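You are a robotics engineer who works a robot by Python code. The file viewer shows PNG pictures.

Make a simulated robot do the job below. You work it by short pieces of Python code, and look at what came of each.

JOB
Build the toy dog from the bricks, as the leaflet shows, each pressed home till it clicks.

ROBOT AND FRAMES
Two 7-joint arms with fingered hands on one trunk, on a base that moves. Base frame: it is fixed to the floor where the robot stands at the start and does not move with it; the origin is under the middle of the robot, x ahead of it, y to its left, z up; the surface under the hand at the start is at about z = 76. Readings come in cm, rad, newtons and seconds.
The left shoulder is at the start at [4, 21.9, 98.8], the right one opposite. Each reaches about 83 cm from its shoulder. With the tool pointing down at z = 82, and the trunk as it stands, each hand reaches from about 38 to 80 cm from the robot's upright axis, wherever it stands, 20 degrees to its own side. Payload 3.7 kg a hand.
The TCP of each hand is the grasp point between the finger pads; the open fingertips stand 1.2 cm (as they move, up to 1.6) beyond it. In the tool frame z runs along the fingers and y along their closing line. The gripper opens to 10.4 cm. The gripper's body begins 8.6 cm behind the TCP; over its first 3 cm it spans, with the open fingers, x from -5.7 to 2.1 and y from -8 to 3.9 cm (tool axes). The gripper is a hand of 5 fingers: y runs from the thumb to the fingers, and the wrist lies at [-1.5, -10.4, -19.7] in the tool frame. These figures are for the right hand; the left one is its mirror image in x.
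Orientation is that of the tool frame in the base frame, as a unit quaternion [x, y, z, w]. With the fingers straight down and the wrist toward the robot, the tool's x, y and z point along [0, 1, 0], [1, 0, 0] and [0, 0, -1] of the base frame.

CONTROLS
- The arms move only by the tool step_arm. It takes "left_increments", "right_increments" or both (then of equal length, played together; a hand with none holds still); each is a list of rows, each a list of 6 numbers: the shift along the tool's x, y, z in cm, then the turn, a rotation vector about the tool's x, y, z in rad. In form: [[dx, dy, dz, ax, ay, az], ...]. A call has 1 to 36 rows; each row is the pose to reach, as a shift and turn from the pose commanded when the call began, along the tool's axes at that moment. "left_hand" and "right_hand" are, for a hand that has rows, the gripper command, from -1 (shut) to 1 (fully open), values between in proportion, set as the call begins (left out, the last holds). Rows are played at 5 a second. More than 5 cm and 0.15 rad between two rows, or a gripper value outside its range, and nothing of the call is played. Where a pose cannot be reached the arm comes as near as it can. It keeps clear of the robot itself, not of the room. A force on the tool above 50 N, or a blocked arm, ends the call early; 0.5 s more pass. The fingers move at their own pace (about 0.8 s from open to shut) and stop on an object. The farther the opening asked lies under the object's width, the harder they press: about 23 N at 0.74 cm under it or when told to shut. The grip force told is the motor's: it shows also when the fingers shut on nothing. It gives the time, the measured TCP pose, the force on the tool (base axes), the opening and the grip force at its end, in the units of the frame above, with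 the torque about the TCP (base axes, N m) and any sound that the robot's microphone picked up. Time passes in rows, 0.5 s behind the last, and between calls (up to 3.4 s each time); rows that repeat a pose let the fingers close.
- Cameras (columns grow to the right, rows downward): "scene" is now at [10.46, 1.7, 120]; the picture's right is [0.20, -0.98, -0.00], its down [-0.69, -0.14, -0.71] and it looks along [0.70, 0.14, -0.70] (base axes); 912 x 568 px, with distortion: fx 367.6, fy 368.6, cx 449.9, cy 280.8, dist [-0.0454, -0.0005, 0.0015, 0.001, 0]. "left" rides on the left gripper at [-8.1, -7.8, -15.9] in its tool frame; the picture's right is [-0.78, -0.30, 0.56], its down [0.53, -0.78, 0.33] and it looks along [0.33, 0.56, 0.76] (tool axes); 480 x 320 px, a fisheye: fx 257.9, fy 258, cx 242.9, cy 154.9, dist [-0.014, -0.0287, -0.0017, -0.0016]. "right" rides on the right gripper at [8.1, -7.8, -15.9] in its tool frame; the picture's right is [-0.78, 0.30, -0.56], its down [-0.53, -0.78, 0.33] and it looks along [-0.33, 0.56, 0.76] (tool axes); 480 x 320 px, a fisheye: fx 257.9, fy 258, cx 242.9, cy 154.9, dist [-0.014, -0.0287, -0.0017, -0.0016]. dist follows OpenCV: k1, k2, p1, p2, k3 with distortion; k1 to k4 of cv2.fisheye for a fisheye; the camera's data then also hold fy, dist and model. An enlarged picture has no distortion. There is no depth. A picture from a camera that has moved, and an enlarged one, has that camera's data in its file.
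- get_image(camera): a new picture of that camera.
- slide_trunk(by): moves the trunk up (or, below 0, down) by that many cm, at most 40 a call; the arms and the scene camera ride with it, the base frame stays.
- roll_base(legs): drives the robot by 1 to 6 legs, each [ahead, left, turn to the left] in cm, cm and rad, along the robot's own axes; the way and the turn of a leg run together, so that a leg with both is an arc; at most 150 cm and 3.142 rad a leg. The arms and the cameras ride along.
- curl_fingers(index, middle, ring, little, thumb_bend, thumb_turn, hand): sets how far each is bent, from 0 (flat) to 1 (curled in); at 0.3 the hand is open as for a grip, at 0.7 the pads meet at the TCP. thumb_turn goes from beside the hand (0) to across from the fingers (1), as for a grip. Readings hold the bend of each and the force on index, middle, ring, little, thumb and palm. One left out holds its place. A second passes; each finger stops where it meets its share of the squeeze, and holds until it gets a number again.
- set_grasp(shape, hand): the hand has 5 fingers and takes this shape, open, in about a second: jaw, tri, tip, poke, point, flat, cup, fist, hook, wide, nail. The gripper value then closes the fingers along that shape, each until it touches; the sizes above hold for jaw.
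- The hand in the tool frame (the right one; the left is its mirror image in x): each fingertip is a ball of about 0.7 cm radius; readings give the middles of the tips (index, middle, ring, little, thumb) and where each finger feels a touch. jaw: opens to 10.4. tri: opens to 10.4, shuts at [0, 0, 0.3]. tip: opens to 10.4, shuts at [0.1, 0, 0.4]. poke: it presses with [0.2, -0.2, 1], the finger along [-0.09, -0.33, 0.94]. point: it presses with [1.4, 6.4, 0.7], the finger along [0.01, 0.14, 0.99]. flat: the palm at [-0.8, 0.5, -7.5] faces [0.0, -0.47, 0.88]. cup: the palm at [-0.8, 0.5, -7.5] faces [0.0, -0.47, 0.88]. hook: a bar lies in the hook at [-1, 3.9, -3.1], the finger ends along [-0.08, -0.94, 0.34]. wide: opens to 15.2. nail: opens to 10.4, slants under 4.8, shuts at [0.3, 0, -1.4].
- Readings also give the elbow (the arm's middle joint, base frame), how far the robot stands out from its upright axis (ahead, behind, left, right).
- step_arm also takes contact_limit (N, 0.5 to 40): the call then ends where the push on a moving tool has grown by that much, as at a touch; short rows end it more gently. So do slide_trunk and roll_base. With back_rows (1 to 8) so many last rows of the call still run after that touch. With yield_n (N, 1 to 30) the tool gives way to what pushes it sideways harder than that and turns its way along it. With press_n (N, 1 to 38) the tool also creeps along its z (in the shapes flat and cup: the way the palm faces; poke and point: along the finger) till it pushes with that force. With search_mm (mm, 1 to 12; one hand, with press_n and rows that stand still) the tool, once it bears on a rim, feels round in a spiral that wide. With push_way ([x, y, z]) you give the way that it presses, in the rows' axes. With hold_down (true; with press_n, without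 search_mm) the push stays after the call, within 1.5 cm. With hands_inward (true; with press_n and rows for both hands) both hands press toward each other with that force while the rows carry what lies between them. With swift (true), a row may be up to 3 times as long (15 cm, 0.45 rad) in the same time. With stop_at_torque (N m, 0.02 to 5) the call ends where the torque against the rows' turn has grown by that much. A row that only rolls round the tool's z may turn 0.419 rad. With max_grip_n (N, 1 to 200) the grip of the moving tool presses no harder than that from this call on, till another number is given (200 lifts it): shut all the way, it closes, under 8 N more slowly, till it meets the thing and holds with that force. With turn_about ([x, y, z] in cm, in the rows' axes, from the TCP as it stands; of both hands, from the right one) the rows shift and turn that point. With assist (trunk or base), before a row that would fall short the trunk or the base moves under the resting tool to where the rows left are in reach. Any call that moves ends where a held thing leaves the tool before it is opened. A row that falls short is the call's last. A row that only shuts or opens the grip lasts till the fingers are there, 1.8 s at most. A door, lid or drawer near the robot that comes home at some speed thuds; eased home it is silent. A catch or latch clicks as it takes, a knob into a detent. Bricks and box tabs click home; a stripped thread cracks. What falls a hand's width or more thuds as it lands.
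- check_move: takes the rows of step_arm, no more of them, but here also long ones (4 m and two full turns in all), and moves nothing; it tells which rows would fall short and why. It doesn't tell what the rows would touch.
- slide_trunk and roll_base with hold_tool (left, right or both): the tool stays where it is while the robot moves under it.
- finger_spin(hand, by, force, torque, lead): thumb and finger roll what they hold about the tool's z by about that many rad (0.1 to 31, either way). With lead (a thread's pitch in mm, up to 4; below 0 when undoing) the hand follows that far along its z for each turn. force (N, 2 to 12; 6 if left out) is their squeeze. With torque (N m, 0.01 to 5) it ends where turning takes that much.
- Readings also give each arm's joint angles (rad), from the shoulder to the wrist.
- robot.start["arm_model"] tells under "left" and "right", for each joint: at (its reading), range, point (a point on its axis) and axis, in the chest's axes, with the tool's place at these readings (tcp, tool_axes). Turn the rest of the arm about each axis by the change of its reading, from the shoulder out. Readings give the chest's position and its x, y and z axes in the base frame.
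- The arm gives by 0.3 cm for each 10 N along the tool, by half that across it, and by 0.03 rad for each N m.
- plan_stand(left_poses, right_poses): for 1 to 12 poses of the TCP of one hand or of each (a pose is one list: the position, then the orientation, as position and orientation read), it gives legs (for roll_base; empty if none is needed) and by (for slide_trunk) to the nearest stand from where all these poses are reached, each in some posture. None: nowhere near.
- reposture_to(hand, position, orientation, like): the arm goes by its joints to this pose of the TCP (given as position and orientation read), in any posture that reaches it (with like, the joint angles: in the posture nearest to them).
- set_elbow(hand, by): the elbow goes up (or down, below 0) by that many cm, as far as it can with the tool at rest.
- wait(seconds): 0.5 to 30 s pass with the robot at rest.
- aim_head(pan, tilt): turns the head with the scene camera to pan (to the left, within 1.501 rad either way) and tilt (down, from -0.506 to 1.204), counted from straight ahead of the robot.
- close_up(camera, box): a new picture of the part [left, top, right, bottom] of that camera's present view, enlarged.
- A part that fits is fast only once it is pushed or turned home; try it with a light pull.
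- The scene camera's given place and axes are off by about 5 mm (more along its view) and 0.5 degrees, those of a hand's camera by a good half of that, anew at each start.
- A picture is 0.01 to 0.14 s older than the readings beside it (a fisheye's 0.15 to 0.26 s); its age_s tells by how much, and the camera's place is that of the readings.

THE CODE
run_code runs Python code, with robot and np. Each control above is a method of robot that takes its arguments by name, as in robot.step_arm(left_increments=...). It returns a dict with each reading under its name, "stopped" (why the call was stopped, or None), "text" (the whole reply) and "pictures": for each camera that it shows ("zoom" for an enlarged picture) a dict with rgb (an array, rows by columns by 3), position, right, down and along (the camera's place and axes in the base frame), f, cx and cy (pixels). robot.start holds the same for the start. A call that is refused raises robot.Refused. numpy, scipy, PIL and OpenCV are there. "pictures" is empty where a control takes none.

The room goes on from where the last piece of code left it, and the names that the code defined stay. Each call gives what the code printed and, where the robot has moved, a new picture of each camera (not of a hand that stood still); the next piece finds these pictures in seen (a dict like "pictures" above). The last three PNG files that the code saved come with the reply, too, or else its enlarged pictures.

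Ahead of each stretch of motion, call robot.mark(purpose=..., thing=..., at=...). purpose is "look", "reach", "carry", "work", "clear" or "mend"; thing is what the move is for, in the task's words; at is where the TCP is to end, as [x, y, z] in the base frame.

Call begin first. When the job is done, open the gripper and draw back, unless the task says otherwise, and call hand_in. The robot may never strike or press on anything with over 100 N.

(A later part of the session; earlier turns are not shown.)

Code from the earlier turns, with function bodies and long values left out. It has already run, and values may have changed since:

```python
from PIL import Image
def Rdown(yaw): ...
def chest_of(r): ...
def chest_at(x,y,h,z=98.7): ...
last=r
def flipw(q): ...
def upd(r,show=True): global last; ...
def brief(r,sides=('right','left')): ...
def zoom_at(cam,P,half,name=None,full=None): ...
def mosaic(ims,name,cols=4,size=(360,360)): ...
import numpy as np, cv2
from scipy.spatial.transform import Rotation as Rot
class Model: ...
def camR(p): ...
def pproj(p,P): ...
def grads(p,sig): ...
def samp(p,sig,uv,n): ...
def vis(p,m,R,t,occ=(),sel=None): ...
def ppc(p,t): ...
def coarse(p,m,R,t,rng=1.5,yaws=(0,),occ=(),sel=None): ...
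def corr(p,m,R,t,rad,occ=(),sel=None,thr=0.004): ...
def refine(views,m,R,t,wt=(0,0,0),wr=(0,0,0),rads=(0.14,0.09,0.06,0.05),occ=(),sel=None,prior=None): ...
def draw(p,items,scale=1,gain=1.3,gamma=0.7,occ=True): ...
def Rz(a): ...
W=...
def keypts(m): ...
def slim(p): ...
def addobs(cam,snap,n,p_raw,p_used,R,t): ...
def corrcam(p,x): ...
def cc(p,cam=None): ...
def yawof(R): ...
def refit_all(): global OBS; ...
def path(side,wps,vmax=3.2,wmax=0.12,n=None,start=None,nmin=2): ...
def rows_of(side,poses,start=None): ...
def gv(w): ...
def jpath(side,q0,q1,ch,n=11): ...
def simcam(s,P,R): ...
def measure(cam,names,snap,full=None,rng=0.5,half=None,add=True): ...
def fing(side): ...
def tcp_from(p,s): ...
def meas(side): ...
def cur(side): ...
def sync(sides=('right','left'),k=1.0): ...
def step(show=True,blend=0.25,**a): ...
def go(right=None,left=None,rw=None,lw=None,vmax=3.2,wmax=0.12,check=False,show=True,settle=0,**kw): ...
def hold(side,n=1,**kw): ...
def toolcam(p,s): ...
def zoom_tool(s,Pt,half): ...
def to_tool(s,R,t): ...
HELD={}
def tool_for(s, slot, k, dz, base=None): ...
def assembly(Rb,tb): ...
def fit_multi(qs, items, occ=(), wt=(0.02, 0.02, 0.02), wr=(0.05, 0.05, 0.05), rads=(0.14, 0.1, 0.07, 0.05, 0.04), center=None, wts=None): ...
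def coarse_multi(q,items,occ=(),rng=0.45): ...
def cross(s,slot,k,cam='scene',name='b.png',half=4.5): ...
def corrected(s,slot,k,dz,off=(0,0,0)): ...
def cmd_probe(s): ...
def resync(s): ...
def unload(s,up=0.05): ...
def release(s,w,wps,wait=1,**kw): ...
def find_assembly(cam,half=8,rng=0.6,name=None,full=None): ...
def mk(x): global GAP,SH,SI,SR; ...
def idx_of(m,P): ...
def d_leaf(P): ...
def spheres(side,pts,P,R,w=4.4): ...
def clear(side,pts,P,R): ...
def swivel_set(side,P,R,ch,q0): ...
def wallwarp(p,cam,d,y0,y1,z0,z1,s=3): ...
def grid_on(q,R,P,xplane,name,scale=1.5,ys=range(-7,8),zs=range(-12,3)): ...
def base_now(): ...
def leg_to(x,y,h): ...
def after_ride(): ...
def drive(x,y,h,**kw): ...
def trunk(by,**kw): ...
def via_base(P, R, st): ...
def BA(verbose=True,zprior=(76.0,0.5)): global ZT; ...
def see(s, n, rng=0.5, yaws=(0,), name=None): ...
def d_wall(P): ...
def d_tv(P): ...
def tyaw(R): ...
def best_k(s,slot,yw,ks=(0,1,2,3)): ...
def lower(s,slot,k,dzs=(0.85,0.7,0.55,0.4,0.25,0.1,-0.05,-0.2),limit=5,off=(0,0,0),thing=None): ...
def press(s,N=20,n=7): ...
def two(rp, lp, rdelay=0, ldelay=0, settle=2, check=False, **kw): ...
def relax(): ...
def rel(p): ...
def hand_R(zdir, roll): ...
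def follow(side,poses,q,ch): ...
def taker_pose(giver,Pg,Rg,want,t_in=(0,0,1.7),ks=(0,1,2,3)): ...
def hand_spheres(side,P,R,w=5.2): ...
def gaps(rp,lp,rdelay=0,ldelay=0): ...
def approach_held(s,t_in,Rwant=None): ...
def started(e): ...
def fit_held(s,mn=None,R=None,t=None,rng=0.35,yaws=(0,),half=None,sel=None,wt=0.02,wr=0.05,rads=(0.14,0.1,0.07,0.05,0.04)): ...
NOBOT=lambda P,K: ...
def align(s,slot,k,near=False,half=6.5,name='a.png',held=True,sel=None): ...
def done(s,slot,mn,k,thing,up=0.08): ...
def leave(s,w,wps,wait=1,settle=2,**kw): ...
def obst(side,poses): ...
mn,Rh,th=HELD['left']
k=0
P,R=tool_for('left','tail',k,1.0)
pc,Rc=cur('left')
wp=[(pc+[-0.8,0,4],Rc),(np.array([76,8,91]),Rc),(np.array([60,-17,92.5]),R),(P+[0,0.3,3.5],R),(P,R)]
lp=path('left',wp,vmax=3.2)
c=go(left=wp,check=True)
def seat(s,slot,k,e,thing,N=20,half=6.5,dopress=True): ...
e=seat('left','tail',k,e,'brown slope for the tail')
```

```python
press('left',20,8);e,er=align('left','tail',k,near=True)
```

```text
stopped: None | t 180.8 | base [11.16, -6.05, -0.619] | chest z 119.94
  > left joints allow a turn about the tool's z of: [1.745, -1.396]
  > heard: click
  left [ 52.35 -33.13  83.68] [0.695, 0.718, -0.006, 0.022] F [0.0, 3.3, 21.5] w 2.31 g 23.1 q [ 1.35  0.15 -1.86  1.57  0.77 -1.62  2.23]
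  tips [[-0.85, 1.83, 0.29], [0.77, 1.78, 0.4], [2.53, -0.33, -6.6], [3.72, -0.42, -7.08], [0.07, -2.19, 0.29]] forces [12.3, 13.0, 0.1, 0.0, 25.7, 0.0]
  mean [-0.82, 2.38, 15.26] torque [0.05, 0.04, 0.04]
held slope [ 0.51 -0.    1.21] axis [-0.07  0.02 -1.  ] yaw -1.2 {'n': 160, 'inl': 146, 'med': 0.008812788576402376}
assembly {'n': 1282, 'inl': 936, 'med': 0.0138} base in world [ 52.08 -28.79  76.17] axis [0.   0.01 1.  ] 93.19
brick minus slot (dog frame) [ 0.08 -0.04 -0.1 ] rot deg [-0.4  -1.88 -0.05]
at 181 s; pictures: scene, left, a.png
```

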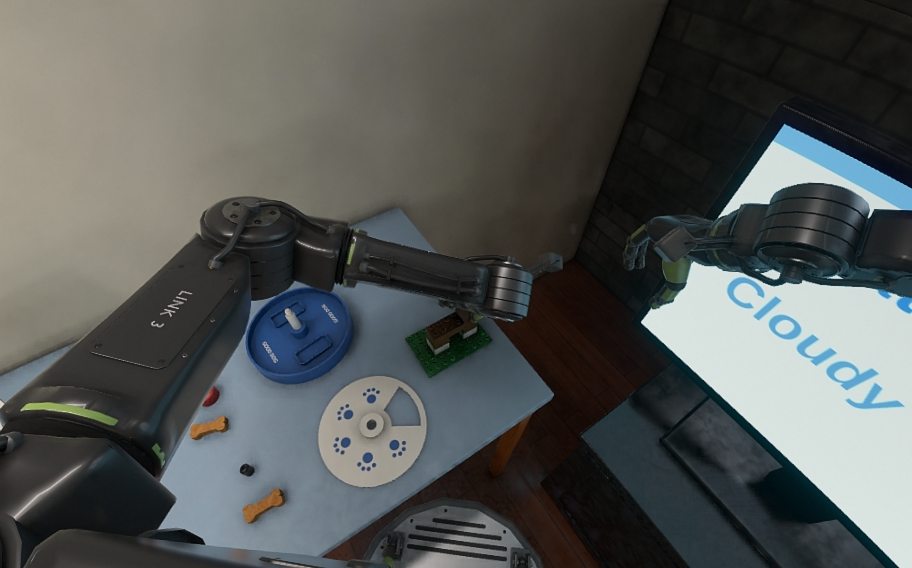

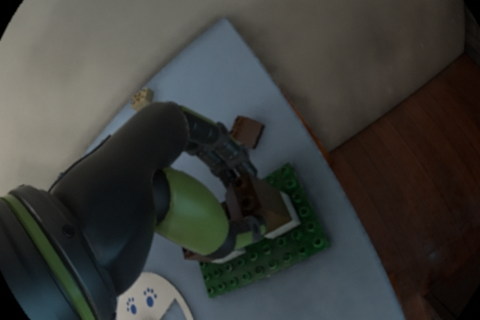

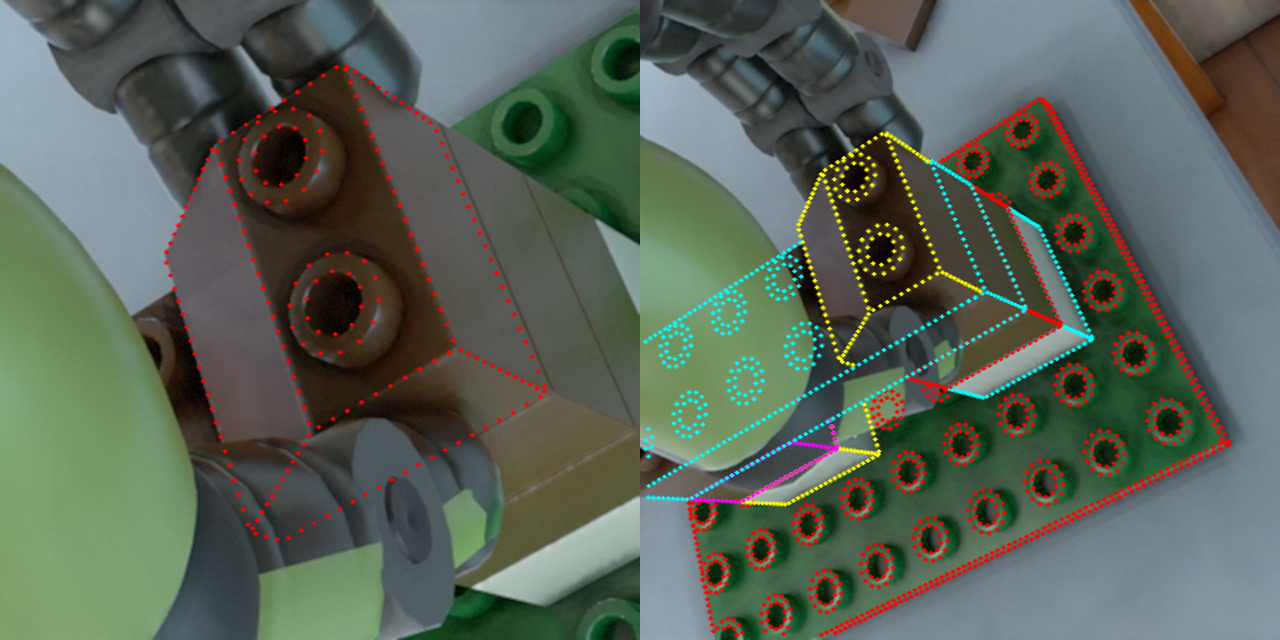

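```python
qL=np.array([1.39,1.3,-2.0,1.4,0.8,-0.6,1.5])
print(W['red'][2],np.degrees(yawof(W['red'][1])),W['black'][2],np.degrees(yawof(W['black'][1])))
for nm,P_,yws in[('red',np.array([83.3,37.6,77.2]),(33,)),('black',np.array([75.3,50.5,77.2]),(54.5,-125.5,-35.5))]:
  for yw in yws:
    for st in[(16,14,-.6,120),(17,22,-.6,120),(17,30,-.6,120),(17,38,-.5,120)]:
        out=[]
        for q,e_,mg,pts in swivel_set('left',P_,Rdown(np.radians(yw)),chest_at(*st),qL)[:3]:
            out.append('e%.1f m%.2f elz%.0f cl%.1f'%(e_,mg,pts[3][2],clear('left',pts,P_,Rdown(np.radians(yw)))[0]))
        print(nm,yw,st,' | '.join(out))
```

```text
[83.57 37.78 76.08] 32.76965287397814 [75.27 50.45 76.08] -35.48317055517153
red 33 (16, 14, -0.6, 120) e0.0 m0.87 elz108 cl-3.4 | e0.0 m0.24 elz118 cl0.6 | e0.0 m0.00 elz120 cl1.1
red 33 (17, 22, -0.6, 120) e0.0 m0.71 elz107 cl-2.7 | e0.0 m0.40 elz116 cl1.7 | e0.0 m0.00 elz120 cl2.4
red 33 (17, 30, -0.6, 120) e0.0 m0.60 elz105 cl-3.0 | e0.0 m0.53 elz115 cl2.4 | e0.0 m0.00 elz120 cl3.0
red 33 (17, 38, -0.5, 120) e0.0 m0.57 elz104 cl-4.1 | e0.0 m0.64 elz112 cl1.6 | e0.0 m0.00 elz118 cl2.1
black 54.5 (16, 14, -0.6, 120) e0.0 m0.62 elz112 cl-3.4 | e0.0 m0.00 elz119 cl-1.8 | e0.0 m0.00 elz119 cl-1.8
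black 54.5 (17, 22, -0.6, 120) e0.0 m0.62 elz110 cl-3.1 | e0.0 m0.00 elz119 cl-0.4 | e0.0 m0.00 elz119 cl-0.4
black 54.5 (17, 30, -0.6, 120) e0.0 m0.45 elz108 cl-3.0 | e0.0 m0.28 elz118 cl0.5 | e0.0 m0.00 elz120 cl0.6
black 54.5 (17, 38, -0.5, 120) e0.0 m0.31 elz104 cl-3.9 | e0.0 m0.54 elz114 cl0.7 | e0.0 m0.00 elz121 cl0.9
black -125.5 (16, 14, -0.6, 120) e1.1 m0.10 elz108 cl-0.1 | e1.1 m0.10 elz108 cl-0.1 | e1.1 m0.10 elz108 cl-0.1
black -125.5 (17, 22, -0.6, 120) e0.0 m0.42 elz108 cl0.0 | e0.0 m0.48 elz114 cl4.8 | e0.0 m0.00 elz115 cl6.0
black -125.5 (17, 30, -0.6, 120) e0.0 m0.54 elz108 cl-0.4 | e0.0 m0.45 elz115 cl6.8 | e0.0 m0.00 elz117 cl8.3
black -125.5 (17, 38, -0.5, 120) e0.0 m0.59 elz107 cl-1.5 | e0.0 m0.58 elz113 cl5.4 | e0.0 m0.00 elz117 cl8.8
black -35.5 (16, 14, -0.6, 120) e0.0 m0.00 elz118 cl-1.4 | e0.0 m0.47 elz122 cl0.5 | e0.0 m0.16 elz123 cl1.2
black -35.5 (17, 22, -0.6, 120) e0.0 m0.00 elz118 cl-0.6 | e0.0 m0.49 elz122 cl1.5 | e0.0 m0.19 elz124 cl2.3
black -35.5 (17, 30, -0.6, 120) e0.0 m0.58 elz112 cl-2.2 | e0.0 m0.00 elz119 cl1.2 | e0.0 m0.00 elz119 cl1.2
black -35.5 (17, 38, -0.5, 120) e0.0 m0.82 elz107 cl-2.7 | e0.0 m0.27 elz118 cl2.5 | e0.0 m0.00 elz120 cl3.1
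at 181 s; pictures: none, as the robot has not moved
```

```python
for nm,P_,yws in[('red',np.array([83.3,37.6,77.2]),(33,-57)),('black',np.array([75.3,50.5,77.2]),(54.5,-125.5))]:
  for yw in yws:
    for st in[(17,22,-.6,122),(19,22,-.8,122),(19,30,-.75,122),(18,25,-1.0,122),(19,36,-.75,122)]:
        out=[]
        for q,e_,mg,pts in swivel_set('left',P_,Rdown(np.radians(yw)),chest_at(*st),qL)[:3]:
            out.append('e%.1f m%.2f elz%.0f cl%.1f w%.1f'%((e_,mg,pts[3][2])+clear('left',pts,P_,Rdown(np.radians(yw)))))
        print(nm,yw,st,' | '.join(out))
```

```text
red 33 (17, 22, -0.6, 122) e0.0 m0.76 elz108 cl-2.3 w1.4 | e0.0 m0.45 elz117 cl1.8 w1.4 | e0.0 m0.00 elz121 cl2.6 w1.4
red 33 (19, 22, -0.8, 122) e0.0 m0.79 elz112 cl0.7 w1.4 | e0.0 m0.05 elz121 cl3.3 w1.4 | e0.0 m0.00 elz121 cl3.4 w1.4
red 33 (19, 30, -0.75, 122) e0.0 m0.62 elz108 cl0.7 w1.4 | e0.0 m0.41 elz118 cl3.8 w1.4 | e0.0 m0.00 elz121 cl3.9 w1.4
red 33 (18, 25, -1.0, 122) e0.0 m0.41 elz115 cl2.3 w1.4 | e0.0 m0.00 elz121 cl3.5 w1.4 | e0.0 m0.00 elz121 cl3.5 w1.4
red 33 (19, 36, -0.75, 122) e0.0 m0.55 elz107 cl0.6 w1.4 | e0.0 m0.51 elz116 cl4.2 w1.4 | e0.0 m0.00 elz121 cl4.0 w1.4
red -57 (17, 22, -0.6, 122) e0.0 m0.74 elz109 cl-0.2 w0.3 | e0.0 m0.38 elz118 cl5.5 w0.3 | e0.0 m0.00 elz120 cl6.5 w0.3
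red -57 (19, 22, -0.8, 122) e0.0 m0.59 elz113 cl3.2 w0.3 | e0.0 m0.00 elz120 cl7.6 w0.3 | e0.0 m0.00 elz120 cl7.6 w0.3
red -57 (19, 30, -0.75, 122) e0.0 m0.34 elz111 cl2.5 w0.3 | e0.0 m0.16 elz120 cl8.4 w0.3 | e0.0 m0.00 elz121 cl8.4 w0.3
red -57 (18, 25, -1.0, 122) e0.0 m0.00 elz120 cl7.6 w0.3 | e0.0 m0.63 elz123 cl8.4 w0.3 | e0.0 m0.23 elz124 cl8.4 w0.3
red -57 (19, 36, -0.75, 122) e0.0 m1.11 elz109 cl2.1 w0.3 | e0.0 m0.33 elz118 cl8.4 w0.3 | e0.0 m0.00 elz120 cl8.4 w0.3
black 54.5 (17, 22, -0.6, 122) e0.0 m0.67 elz112 cl-3.1 w9.5 | e0.0 m0.08 elz120 cl-0.3 w9.5 | e0.0 m0.00 elz121 cl-0.2 w9.5
black 54.5 (19, 22, -0.8, 122) e0.0 m0.00 elz120 cl-0.0 w9.5 | e0.0 m0.26 elz124 cl0.8 w9.5 | e0.0 m0.04 elz126 cl1.2 w9.5
black 54.5 (19, 30, -0.75, 122) e0.0 m0.55 elz112 cl-0.4 w9.5 | e0.0 m0.00 elz121 cl1.3 w9.5 | e0.0 m0.00 elz121 cl1.3 w9.5
black 54.5 (18, 25, -1.0, 122) e0.0 m0.32 elz123 cl0.7 w9.5 | e0.0 m0.05 elz126 cl1.3 w9.5 | e0.0 m0.00 elz126 cl1.4 w9.5
black 54.5 (19, 36, -0.75, 122) e0.0 m0.42 elz110 cl0.4 w9.5 | e0.0 m0.28 elz119 cl1.8 w9.5 | e0.0 m0.00 elz121 cl2.0 w9.5
black -125.5 (17, 22, -0.6, 122) e0.0 m0.44 elz109 cl1.1 w1.6 | e0.0 m0.55 elz114 cl4.7 w1.6 | e0.0 m0.03 elz115 cl5.8 w1.6
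black -125.5 (19, 22, -0.8, 122) e0.0 m0.59 elz113 cl4.0 w1.6 | e0.0 m0.26 elz118 cl9.0 w1.6 | e0.0 m0.00 elz118 cl9.4 w1.6
black -125.5 (19, 30, -0.75, 122) e0.0 m0.68 elz111 cl3.0 w1.6 | e0.0 m0.19 elz119 cl10.5 w1.6 | e0.0 m0.00 elz119 cl10.9 w1.6
black -125.5 (18, 25, -1.0, 122) e0.0 m0.02 elz118 cl8.8 w1.6 | e0.0 m0.45 elz119 cl10.4 w1.6 | e0.0 m0.00 elz119 cl10.5 w1.6
black -125.5 (19, 36, -0.75, 122) e0.0 m0.74 elz111 cl2.9 w1.6 | e0.0 m0.26 elz119 cl11.0 w1.6 | e0.0 m0.00 elz120 cl12.0 w1.6
at 181 s; pictures: none, as the robot has not moved
```

```python
done('left','tail','slope',0,'brown slope for the tail')
ST=(18.5,30,-0.68);Rg=Rdown(yawof(W['red'][1]))
P,R=via_base([78,34,105],Rg,ST);print(P,np.degrees(tyaw(R)))
pc,Rc=cur('left');wp=[(pc+[0,0,4],Rc),(P,R)]
c=go(left=wp,check=True);print(obst('left',path('left',wp)[3:]))
if 'every row' in c['text']:
    robot.mark(purpose='reach',thing='red 2x2 plate',at=[83.3,37.6,77.2])
    leave('left',5.0,wp,settle=0,vmax=3.6);print(last['left_elbow'])
    ZS=cc(zoom_at('scene',W['base'][2]+Rz(yawof(W['base'][1])).apply([-4,0,7]),3.2,'a.png'))
    Rb,tb,_=find_assembly('scene',name='b.png');BS=(Rb,tb)
```

```text
stopped: None | t 181.5 | base [11.16, -6.06, -0.619] | chest z 119.91
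  > left joints allow a turn about the tool's z of: [1.745, -1.396]
  left [ 52.44 -33.06  83.69] [0.697, 0.717, -0.004, 0.017] F [-0.6, -0.2, 1.0] w 2.27 g 22.8 q [ 1.35  0.16 -1.85  1.58  0.78 -1.63  2.23]
[ 70.31   1.56 105.  ] 36.26469542427616
17 rows; ['every row is in reach']
{'spindle': 20.9, 'leaf': 17.8, 'wall': 16.4, 'tv': 24.0, 'table': 18.2, 'dog': 9.5}
Traceback (most recent call last):
  File "code103", line 9, in <module>
    leave('left',5.0,wp,settle=0,vmax=3.6);print(last['left_elbow'])
    ~~~~~^^^^^^^^^^^^^^^^^^^^^^^^^^^^^^^^^
  File "code85", line 4, in leave
    return step(**{s+'_increments':rows+[rows[-1]]*settle,s+'_hand':gv(w)})
  File "code33", line 9, in step
    r=upd(robot.step_arm(**a),False);sides=[s for s in('right','left') if s+'_increments' in a]
          ~~~~~~~~~~~~~~^^^^^
Refused: row 14 steps farther than a row can; nothing moved
at 181 s; pictures: scene
```

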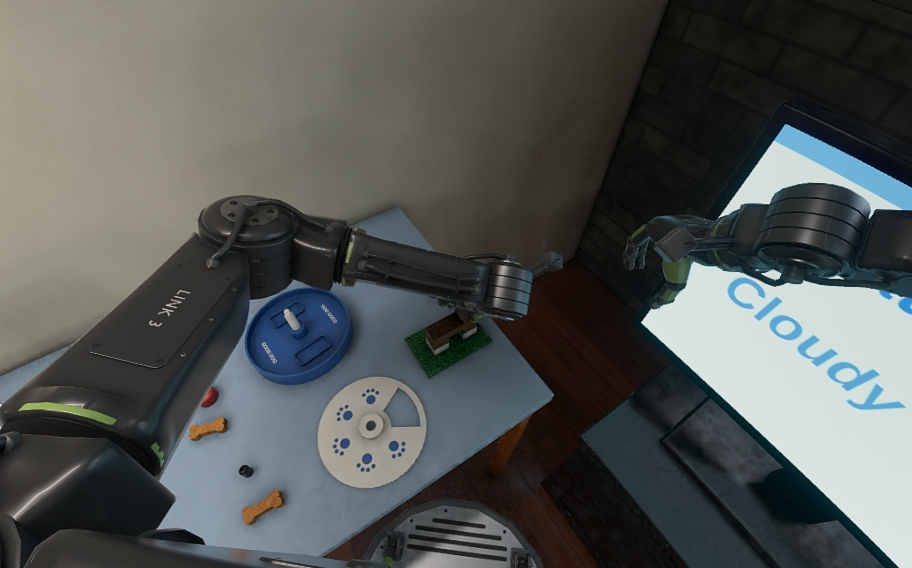

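```python
_path=path
def path(side,wps,vmax=3.2,wmax=0.12,n=None,start=None,nmin=2):
    fixed=n is not None
    for _ in range(20):
        ps=_path(side,wps,vmax,wmax,n,start,nmin);al=[start or cur(side)]+ps
        ok=all(np.linalg.norm(a[0]-b[0])<4.7 and (a[1].inv()*b[1]).magnitude()<0.143 for a,b in zip(al,al[1:]))
        if ok or fixed: return ps
        n=len(ps)+1
leave('left',5.0,wp,settle=0,vmax=3.3);print(last['left_elbow'])
Rb,tb,_=find_assembly('scene',name='b.png');BS=(Rb,tb)
ZS=cc(zoom_at('scene',tb+Rb.apply([-3,0,6.5]),3.2));Image.fromarray(draw(ZS,assembly(Rb,tb))).save('a.png')
```

```text
stopped: None | t 187.0 | base [11.16, -6.05, -0.619] | chest z 120.27
  > left joints allow a turn about the tool's z of: [4.538, -1.396]
  left [ 70.47   1.64 105.18] [0.453, 0.891, 0.003, -0.001] F [-0.5, -0.6, 0.0] w 4.98 g 0.1 q [ 2.09  1.17 -2.03  2.01  1.17 -1.79  1.99]
[54.12, 25.35, 126.76]
scene base [ 52.02 -28.81  76.18] 92.72 {'n': 1903, 'inl': 1595, 'med': 0.0101}
at 187 s; pictures: scene, left, b.png, a.png
```

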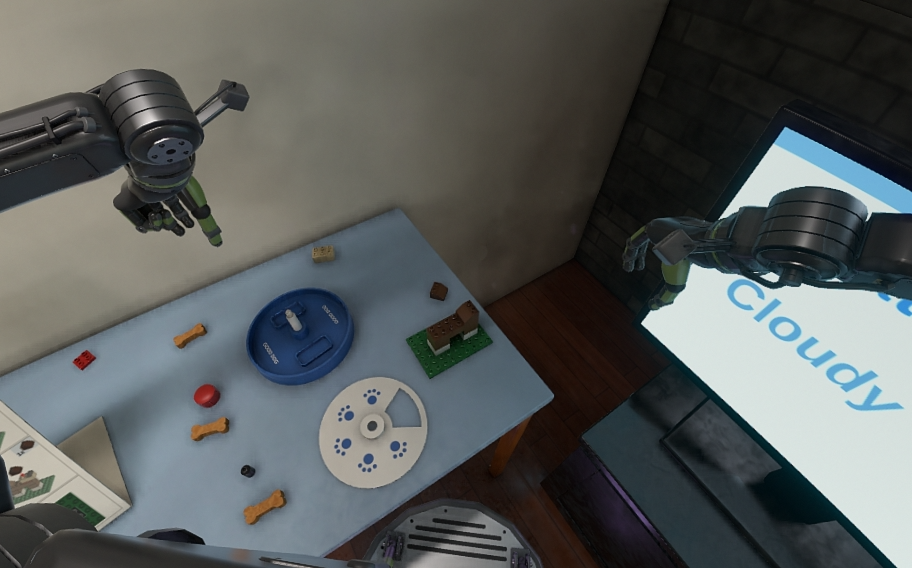

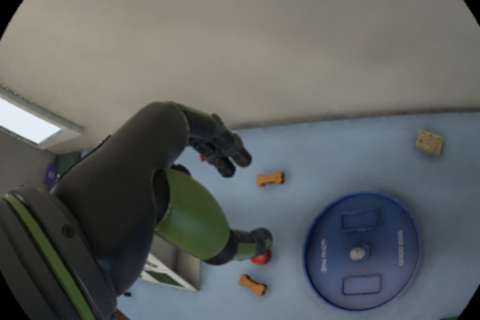

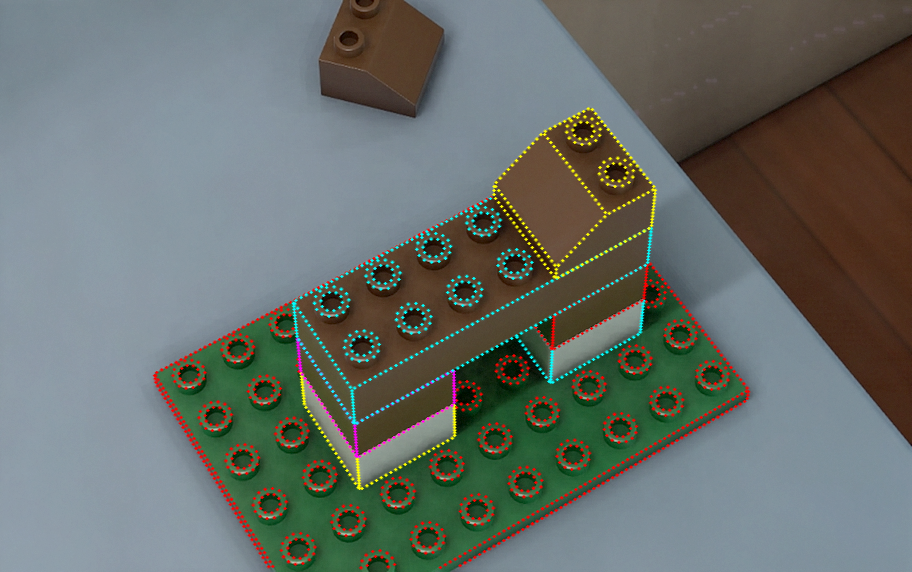

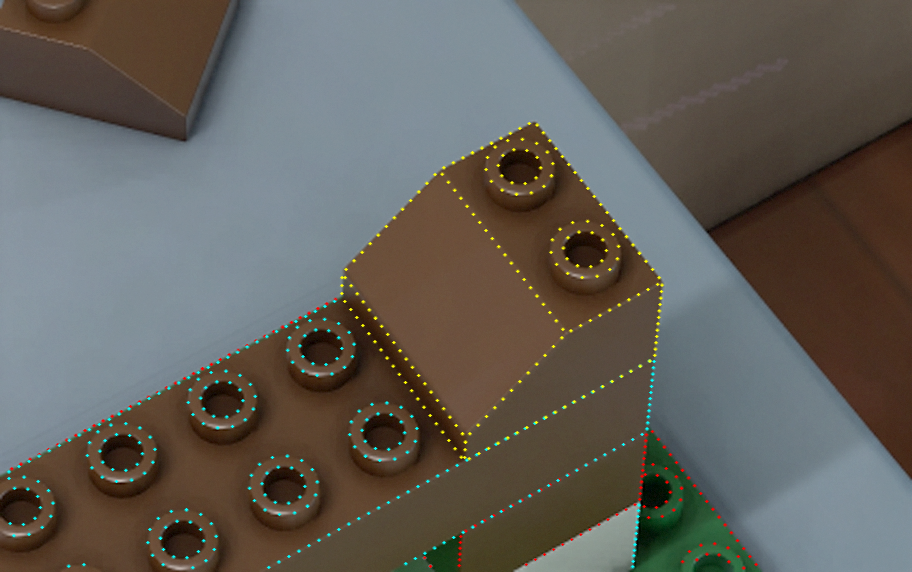

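```python
W['base']=('base',)+BS
drive(*ST)
Rw,tw=W['red'][1:];Rg=Rdown(yawof(Rw));Pp=tw+[0,0,6]+Rg.apply([0,-1.5,0]);Pg=tw+[0,0,1.1]+Rg.apply([0,-0.3,0])
wp=[(Pp+[-0.5,0,8],Rg),(Pp,Rg)]
print(obst('left',path('left',wp)),obst('left',path('left',wp+[(Pg,Rg)])));go(left=wp+[(Pg,Rg)],check=True)
```

```text
stopped: None | t 189.9 | base [18.79, 29.82, -0.671] | chest z 120.25
  right [ 39.82 -16.13 100.13] [0.848, 0.53, 0.0, 0.0] F [-0.2, -0.1, -0.4] w 5.36 g 0.1 q [ 2.08  1.1  -2.18  2.19 -2.05  0.92 -2.09]
  left [ 77.9   34.73 105.18] [0.477, 0.879, 0.002, 0.001] F [0.5, 1.1, 0.7] w 4.98 g 0.1 q [ 2.09  1.17 -2.03  2.01  1.17 -1.8   1.99]
{'spindle': 30.6, 'leaf': 3.1, 'wall': 2.4, 'tv': 92.8, 'table': 8.5, 'dog': 54.2} {'spindle': 29.9, 'leaf': 3.1, 'wall': 1.4, 'tv': 92.8, 'table': 3.6, 'dog': 54.0}
11 rows; ['every row is in reach']
at 190 s; pictures: scene, right, left
```

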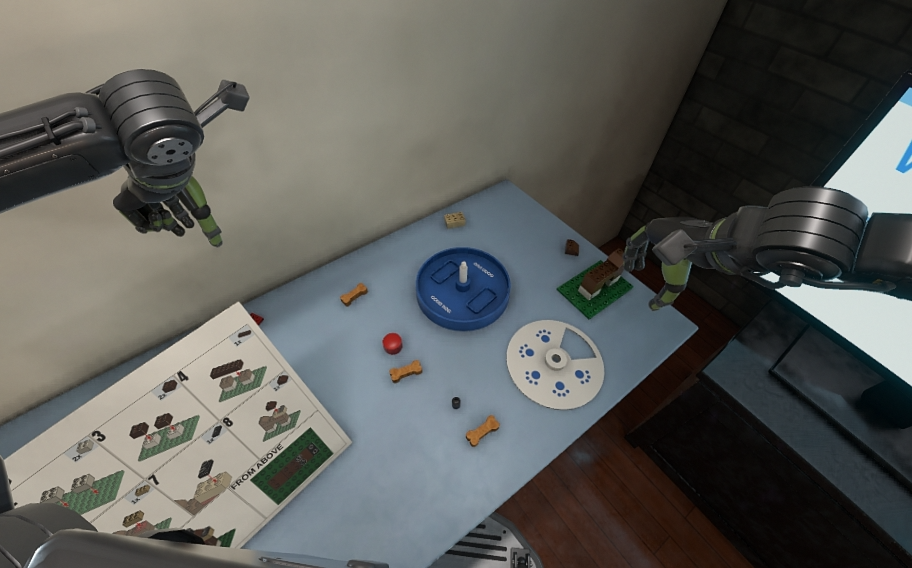

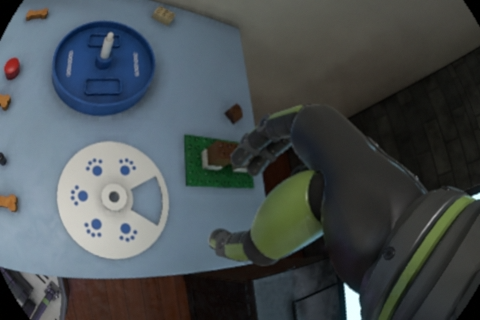

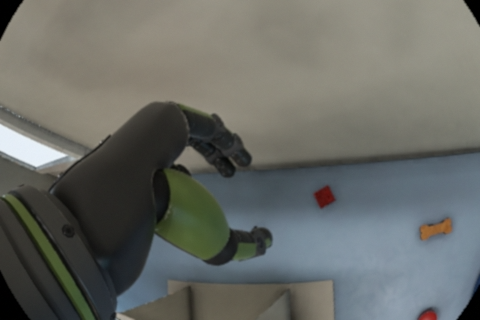

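```python
Pp=tw+[0,0,5]+Rg.apply([0,-0.6,0])
wp=[(Pp+[-0.3,-0.3,11],Rg),(Pp,Rg)]
r=go(left=wp,vmax=2.6,settle=2);print(last['left_elbow'],obst('left',[cur('left')]));fing('left')
GL=see('left','red',name='a.png')
pz=zoom_at('scene',[68,33,101],12,'b.png')
```

```text
stopped: None | t 192.7 | base [18.8, 29.82, -0.671] | chest z 120.57
  > left joints allow a turn about the tool's z of: [1.222, -2.094]
  left [83.11 37.35 80.96] [0.477, 0.879, 0.002, 0.0] F [0.0, -0.5, -0.4] w 4.98 g 0.0 q [ 1.48  1.07 -2.12  1.65  0.81 -1.25  2.19]
[65.11, 55.24, 118.15] {'spindle': 30.9, 'leaf': 3.7, 'wall': 1.7, 'tv': 96.6, 'table': 7.5, 'dog': 54.6}
  tips [[-0.78, 3.2, 0.44], [0.86, 3.21, 0.36], [2.47, -0.65, -5.44], [3.61, -0.82, -6.2], [0.02, -3.29, 0.32]] forces [0.1, 0.0, 0.0, 0.1, 0.0, 0.0]
see red [83.51 37.74 76.08] d [-0.06 -0.04  0.  ] 32.4 {'n': 224, 'inl': 217, 'med': 0.004002401945294079}
at 193 s; pictures: scene, left, a.png, b.png
```

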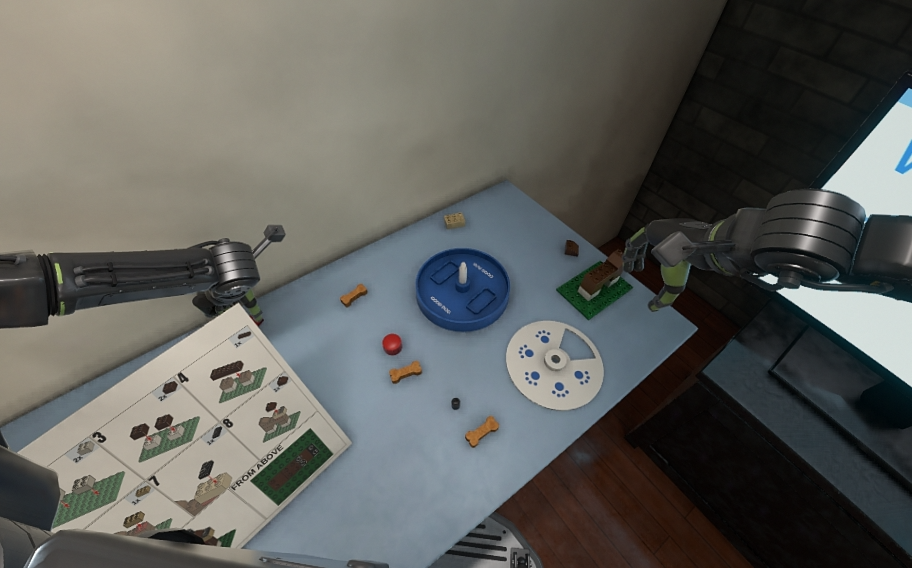

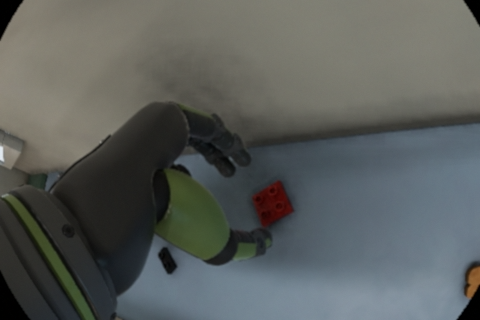

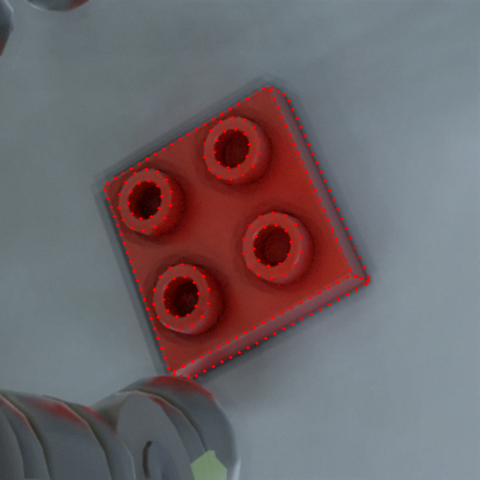

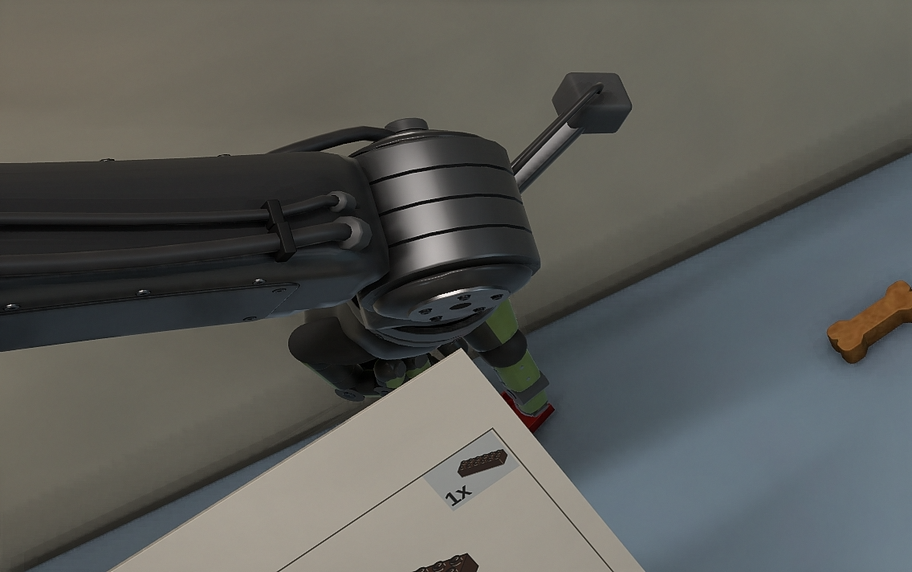

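```python
Rw,tw=GL;tw=(tw+W['red'][2])/2;Rg=Rdown(yawof(Rw));Pg=tw+Rg.apply([0,-0.25,0])
poses=[(Pg+[0,0,h],Rg) for h in (4.3,3.5,2.7,2.0,1.6,1.35,1.2,1.05,0.9,0.75)]
r=step(left_increments=rows_of('left',poses),contact_limit=2.5);resync('left');fing('left');print(last.get('left_touch'),cur('left')[0])
Rh,th=to_tool('left',Rw,tw);Image.fromarray(fit_held('left','p22',Rh,th,rng=0.5)).save('a.png')
```

```text
stopped: stopped in row 10 (left hand): the force on the tool changed by as much as was asked; the commanded pose now lies on the row's line, as far along as the tool got | t 195.8 | base [18.8, 29.82, -0.671] | chest z 120.2
  > left joints allow a turn about the tool's z of: [1.222, -1.745]
  > stopped in row 10 (left hand): the force on the tool changed by as much as was asked; the commanded pose now lies on the row's line, as far along as the tool got
  left [83.35 37.61 77.28] [0.48, 0.877, -0.001, -0.001] F [0.0, -0.2, 1.2] w 4.98 g 0.0 q [ 1.4   1.03 -2.13  1.57  0.78 -1.17  2.22]
  tips [[-0.78, 3.2, 0.44], [0.86, 3.21, 0.36], [2.47, -0.65, -5.44], [3.61, -0.82, -6.2], [0.02, -3.29, 0.32]] forces [0.0, 0.9, 0.1, 0.0, 0.1, 0.1]
[None, [1.33, 3.14, 1.15], None, None, None] [83.34 37.74 77.22]
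held p22 [-0.05  0.17  1.14] axis [ 0.01 -0.   -1.  ] yaw 90.0 {'n': 219, 'inl': 212, 'med': 0.005590528587153832}
at 196 s; pictures: scene, left, a.png
```

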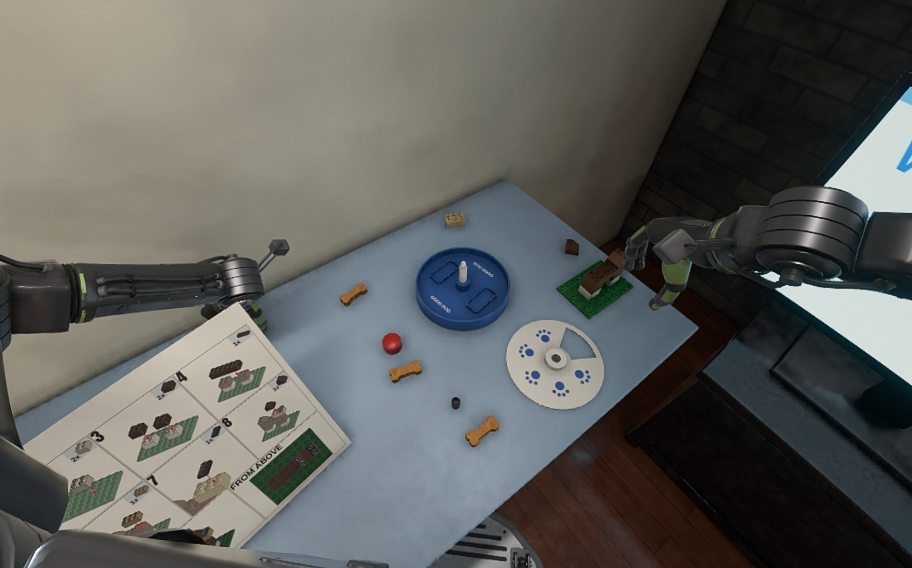

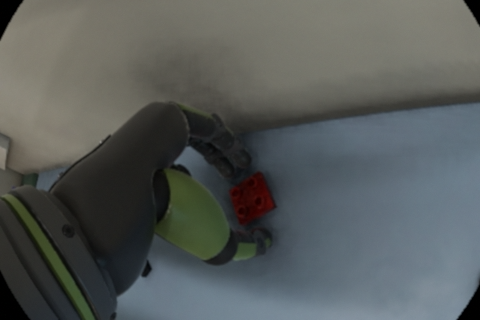

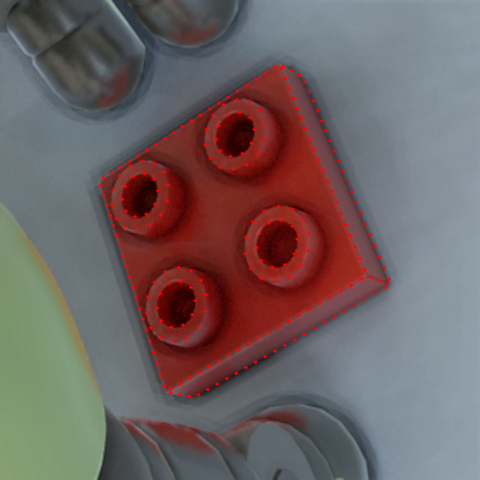

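```python
r=hold('left',3,left_hand=-1,max_grip_n=10,press_n=3);resync('left');fing('left');print(last.get('left_touch'),cur('left')[0])
Image.fromarray(fit_held('left',rng=0.4)).save('a.png')
```

```text
stopped: None | t 197.5 | base [18.79, 29.82, -0.671] | chest z 120.1
  > left joints allow a turn about the tool's z of: [1.222, -1.745]
  left [83.33 37.6  77.33] [0.48, 0.877, -0.002, -0.002] F [0.0, 1.3, 4.4] w 2.53 g 4.9 q [ 1.4   1.03 -2.12  1.57  0.78 -1.17  2.21]
  tips [[-0.91, 1.86, 0.34], [0.81, 1.84, 0.45], [2.46, -0.75, -5.98], [3.73, -0.76, -6.46], [-0.09, -2.22, 0.28]] forces [2.1, 2.8, 0.1, 0.0, 5.5, 0.0]
[[-0.91, 1.42, 0.7], [0.82, 1.46, 0.7], None, None, [-0.01, -1.87, 0.75]] [83.34 37.77 77.1 ]
held p22 [-0.05 -0.05  1.16] axis [ 0.01  0.   -1.  ] yaw 89.9 {'n': 191, 'inl': 182, 'med': 0.005485485397278718}
at 198 s; pictures: scene, left, a.png
```

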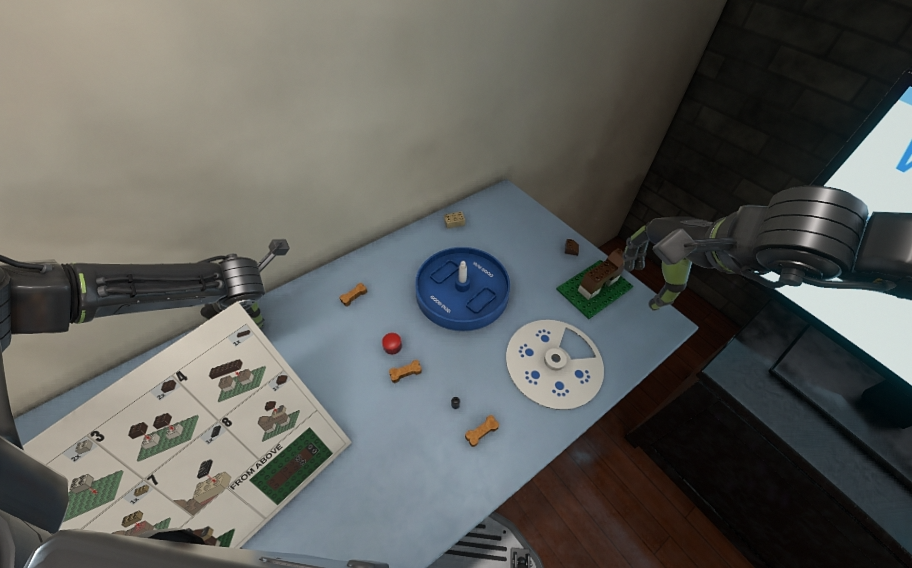

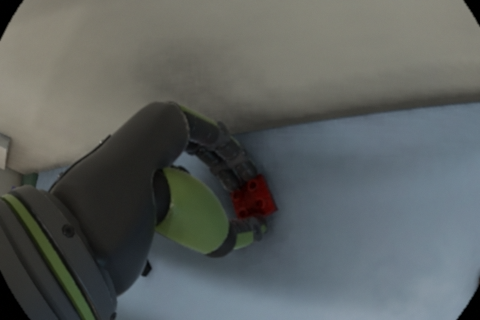

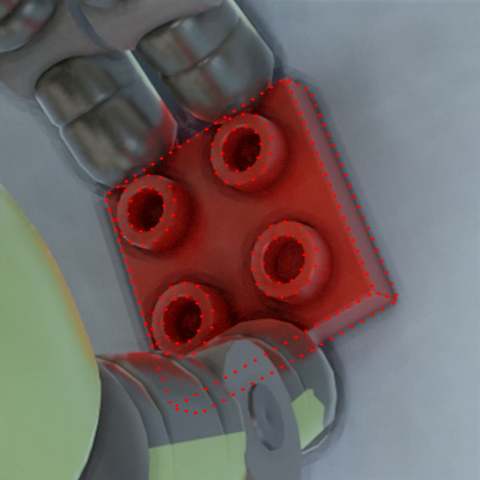

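```python
robot.mark(purpose='carry',thing='red 2x2 plate',at=[52,-26.4,83.7])
pc,Rc=cur('left')
r=step(left_increments=rows_of('left',[(pc+[0,0,h],Rc) for h in (0.4,1.0,1.7,2.2,2.4,2.4)]));fing('left');print(last.get('left_touch'))
Image.fromarray(fit_held('left',rng=0.4)).save('a.png')
```

```text
stopped: stopped in row 5 (left hand): the held thing left the tool; the commanded pose is now the measured one | t 198.8 | base [18.8, 29.82, -0.671] | chest z 120.15
  > left joints allow a turn about the tool's z of: [1.222, -1.92]
  > stopped in row 5 (left hand): the held thing left the tool; the commanded pose is now the measured one
  left [83.41 37.73 78.74] [0.48, 0.877, -0.002, -0.002] F [0.0, -0.6, 1.1] w 0.55 g 0.1 q [ 1.42  1.05 -2.11  1.6   0.79 -1.2   2.19]
  tips [[-0.86, 0.98, 0.37], [0.9, 0.99, 0.4], [2.5, -0.69, -5.57], [3.62, -0.84, -6.15], [-0.08, -1.27, 0.25]] forces [0.0, 0.0, 0.2, 0.0, 0.0, 0.0]
[[-0.91, 1.42, 0.7], [0.82, 1.46, 0.7], None, None, [-0.01, -1.87, 0.75]]
held p22 [-0.32 -0.3   1.47] axis [ 0.07 -0.02 -1.  ] yaw 91.2 {'n': 108, 'inl': 88, 'med': 0.01033349356529626}
at 199 s; pictures: scene, left, a.png
```

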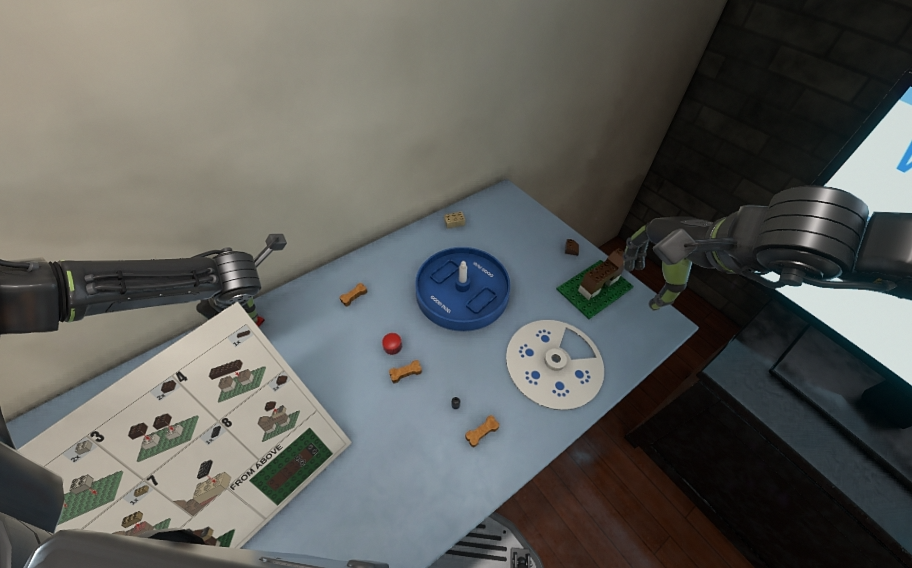

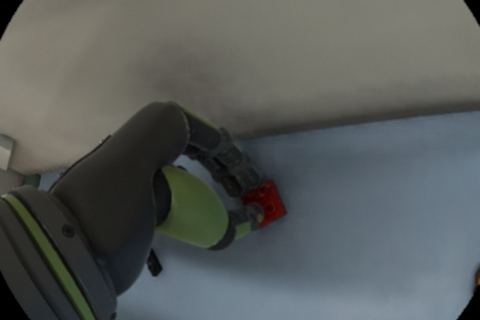

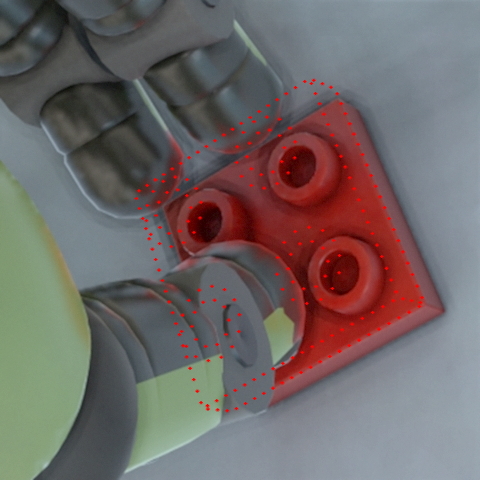

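```python
HELD.pop('left');resync('left');pc,Rc=cur('left')
robot.mark(purpose='mend',thing='red 2x2 plate',at=[83.4,37.7,77])
go(left=[(pc+[0,0,1.5]+Rc.apply([0,-0.9,0]),Rc)],show=False,max_grip_n=200)
r=upd(robot.set_grasp(shape='nail',hand='left'),False);fing('left');print(r['left_bend'],r['left_wrist_force'])
GL=see('left','red',name='a.png')
```

```text
tips [[-0.24, 5.84, 0.3], [0.88, -0.56, -4.4], [2.48, -0.71, -5.84], [3.6, -0.77, -6.46], [0.08, -5.44, 0.32]] forces [0.0, 0.0, 0.0, 0.0, 0.0, 0.0]
[0.31, 0.92, 0.97, 0.98, 0.34, 0.98] [-0.5, -0.8, 0.7]
see red [83.24 37.58 76.02] d [-0.33 -0.2  -0.06] 32.1 {'n': 222, 'inl': 217, 'med': 0.004774821396478172}
at 201 s; pictures: scene, left, a.png
```

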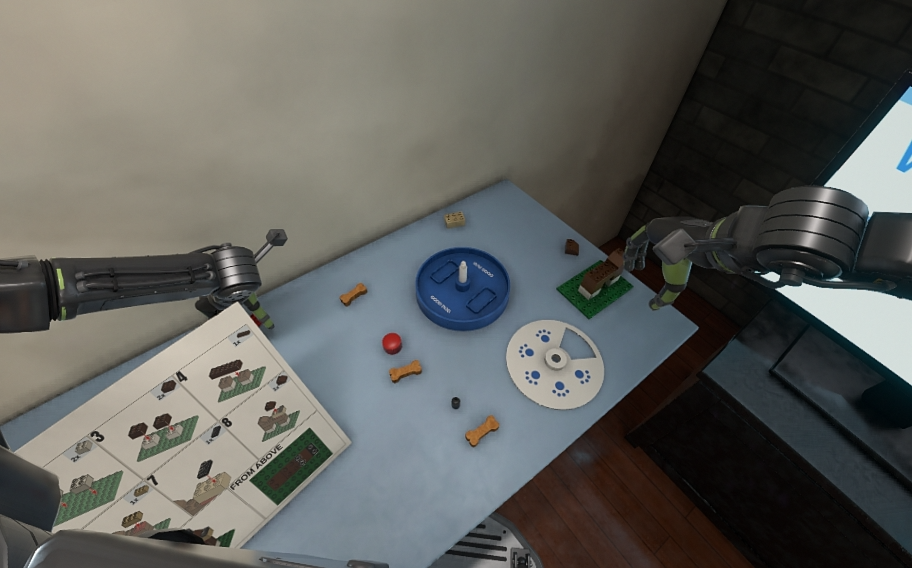

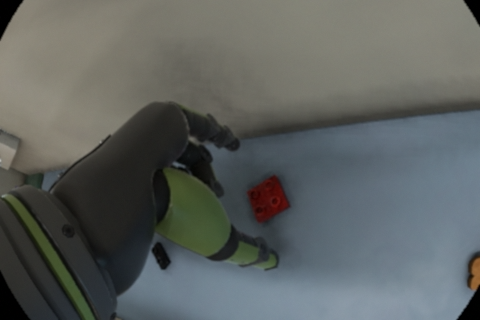

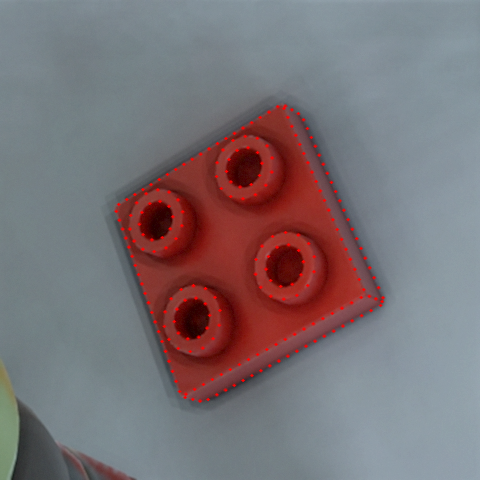

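```python
Rw,tw=GL;Rg=Rdown(yawof(Rw));W['red']=('p22',Rz(yawof(Rw)),np.array([tw[0],tw[1],76.08]))
pc,Rc=cur('left');P=tw+[0,0,2.8]+Rg.apply([0,-0.3,0])
r=step(left_increments=rows_of('left',[(pc,Rc),(pc,Rc),((pc+P)/2,Rg),(P,Rg),(P,Rg)]),left_hand=gv(4.2),contact_limit=3);fing('left');print(last['left_bend'])
q=toolcam(zoom_tool('left',np.array([0,0,-1.5]),5.5),'left');grid_on(q,Rot.identity(),np.zeros(3),-0.3,'a.png',2)
```

```text
stopped: None | t 203.5 | base [18.8, 29.82, -0.671] | chest z 120.16
  > left joints allow a turn about the tool's z of: [1.222, -1.92]
  left [82.81 37.41 78.92] [0.484, 0.875, 0.002, 0.004] F [0.0, 0.3, 0.6] w 4.16 g 0.1 q [ 1.42  1.06 -2.1   1.63  0.76 -1.22  2.21]
  tips [[-0.07, 2.85, -1.4], [0.92, -0.4, -4.68], [2.53, -0.73, -5.43], [3.53, -0.74, -6.1], [-0.16, -2.83, -1.46]] forces [0.1, 0.0, 0.0, 0.0, 0.0, 0.1]
[0.64, 0.93, 0.95, 0.96, 0.42, 1.0]
at 204 s; pictures: scene, left, a.png
```

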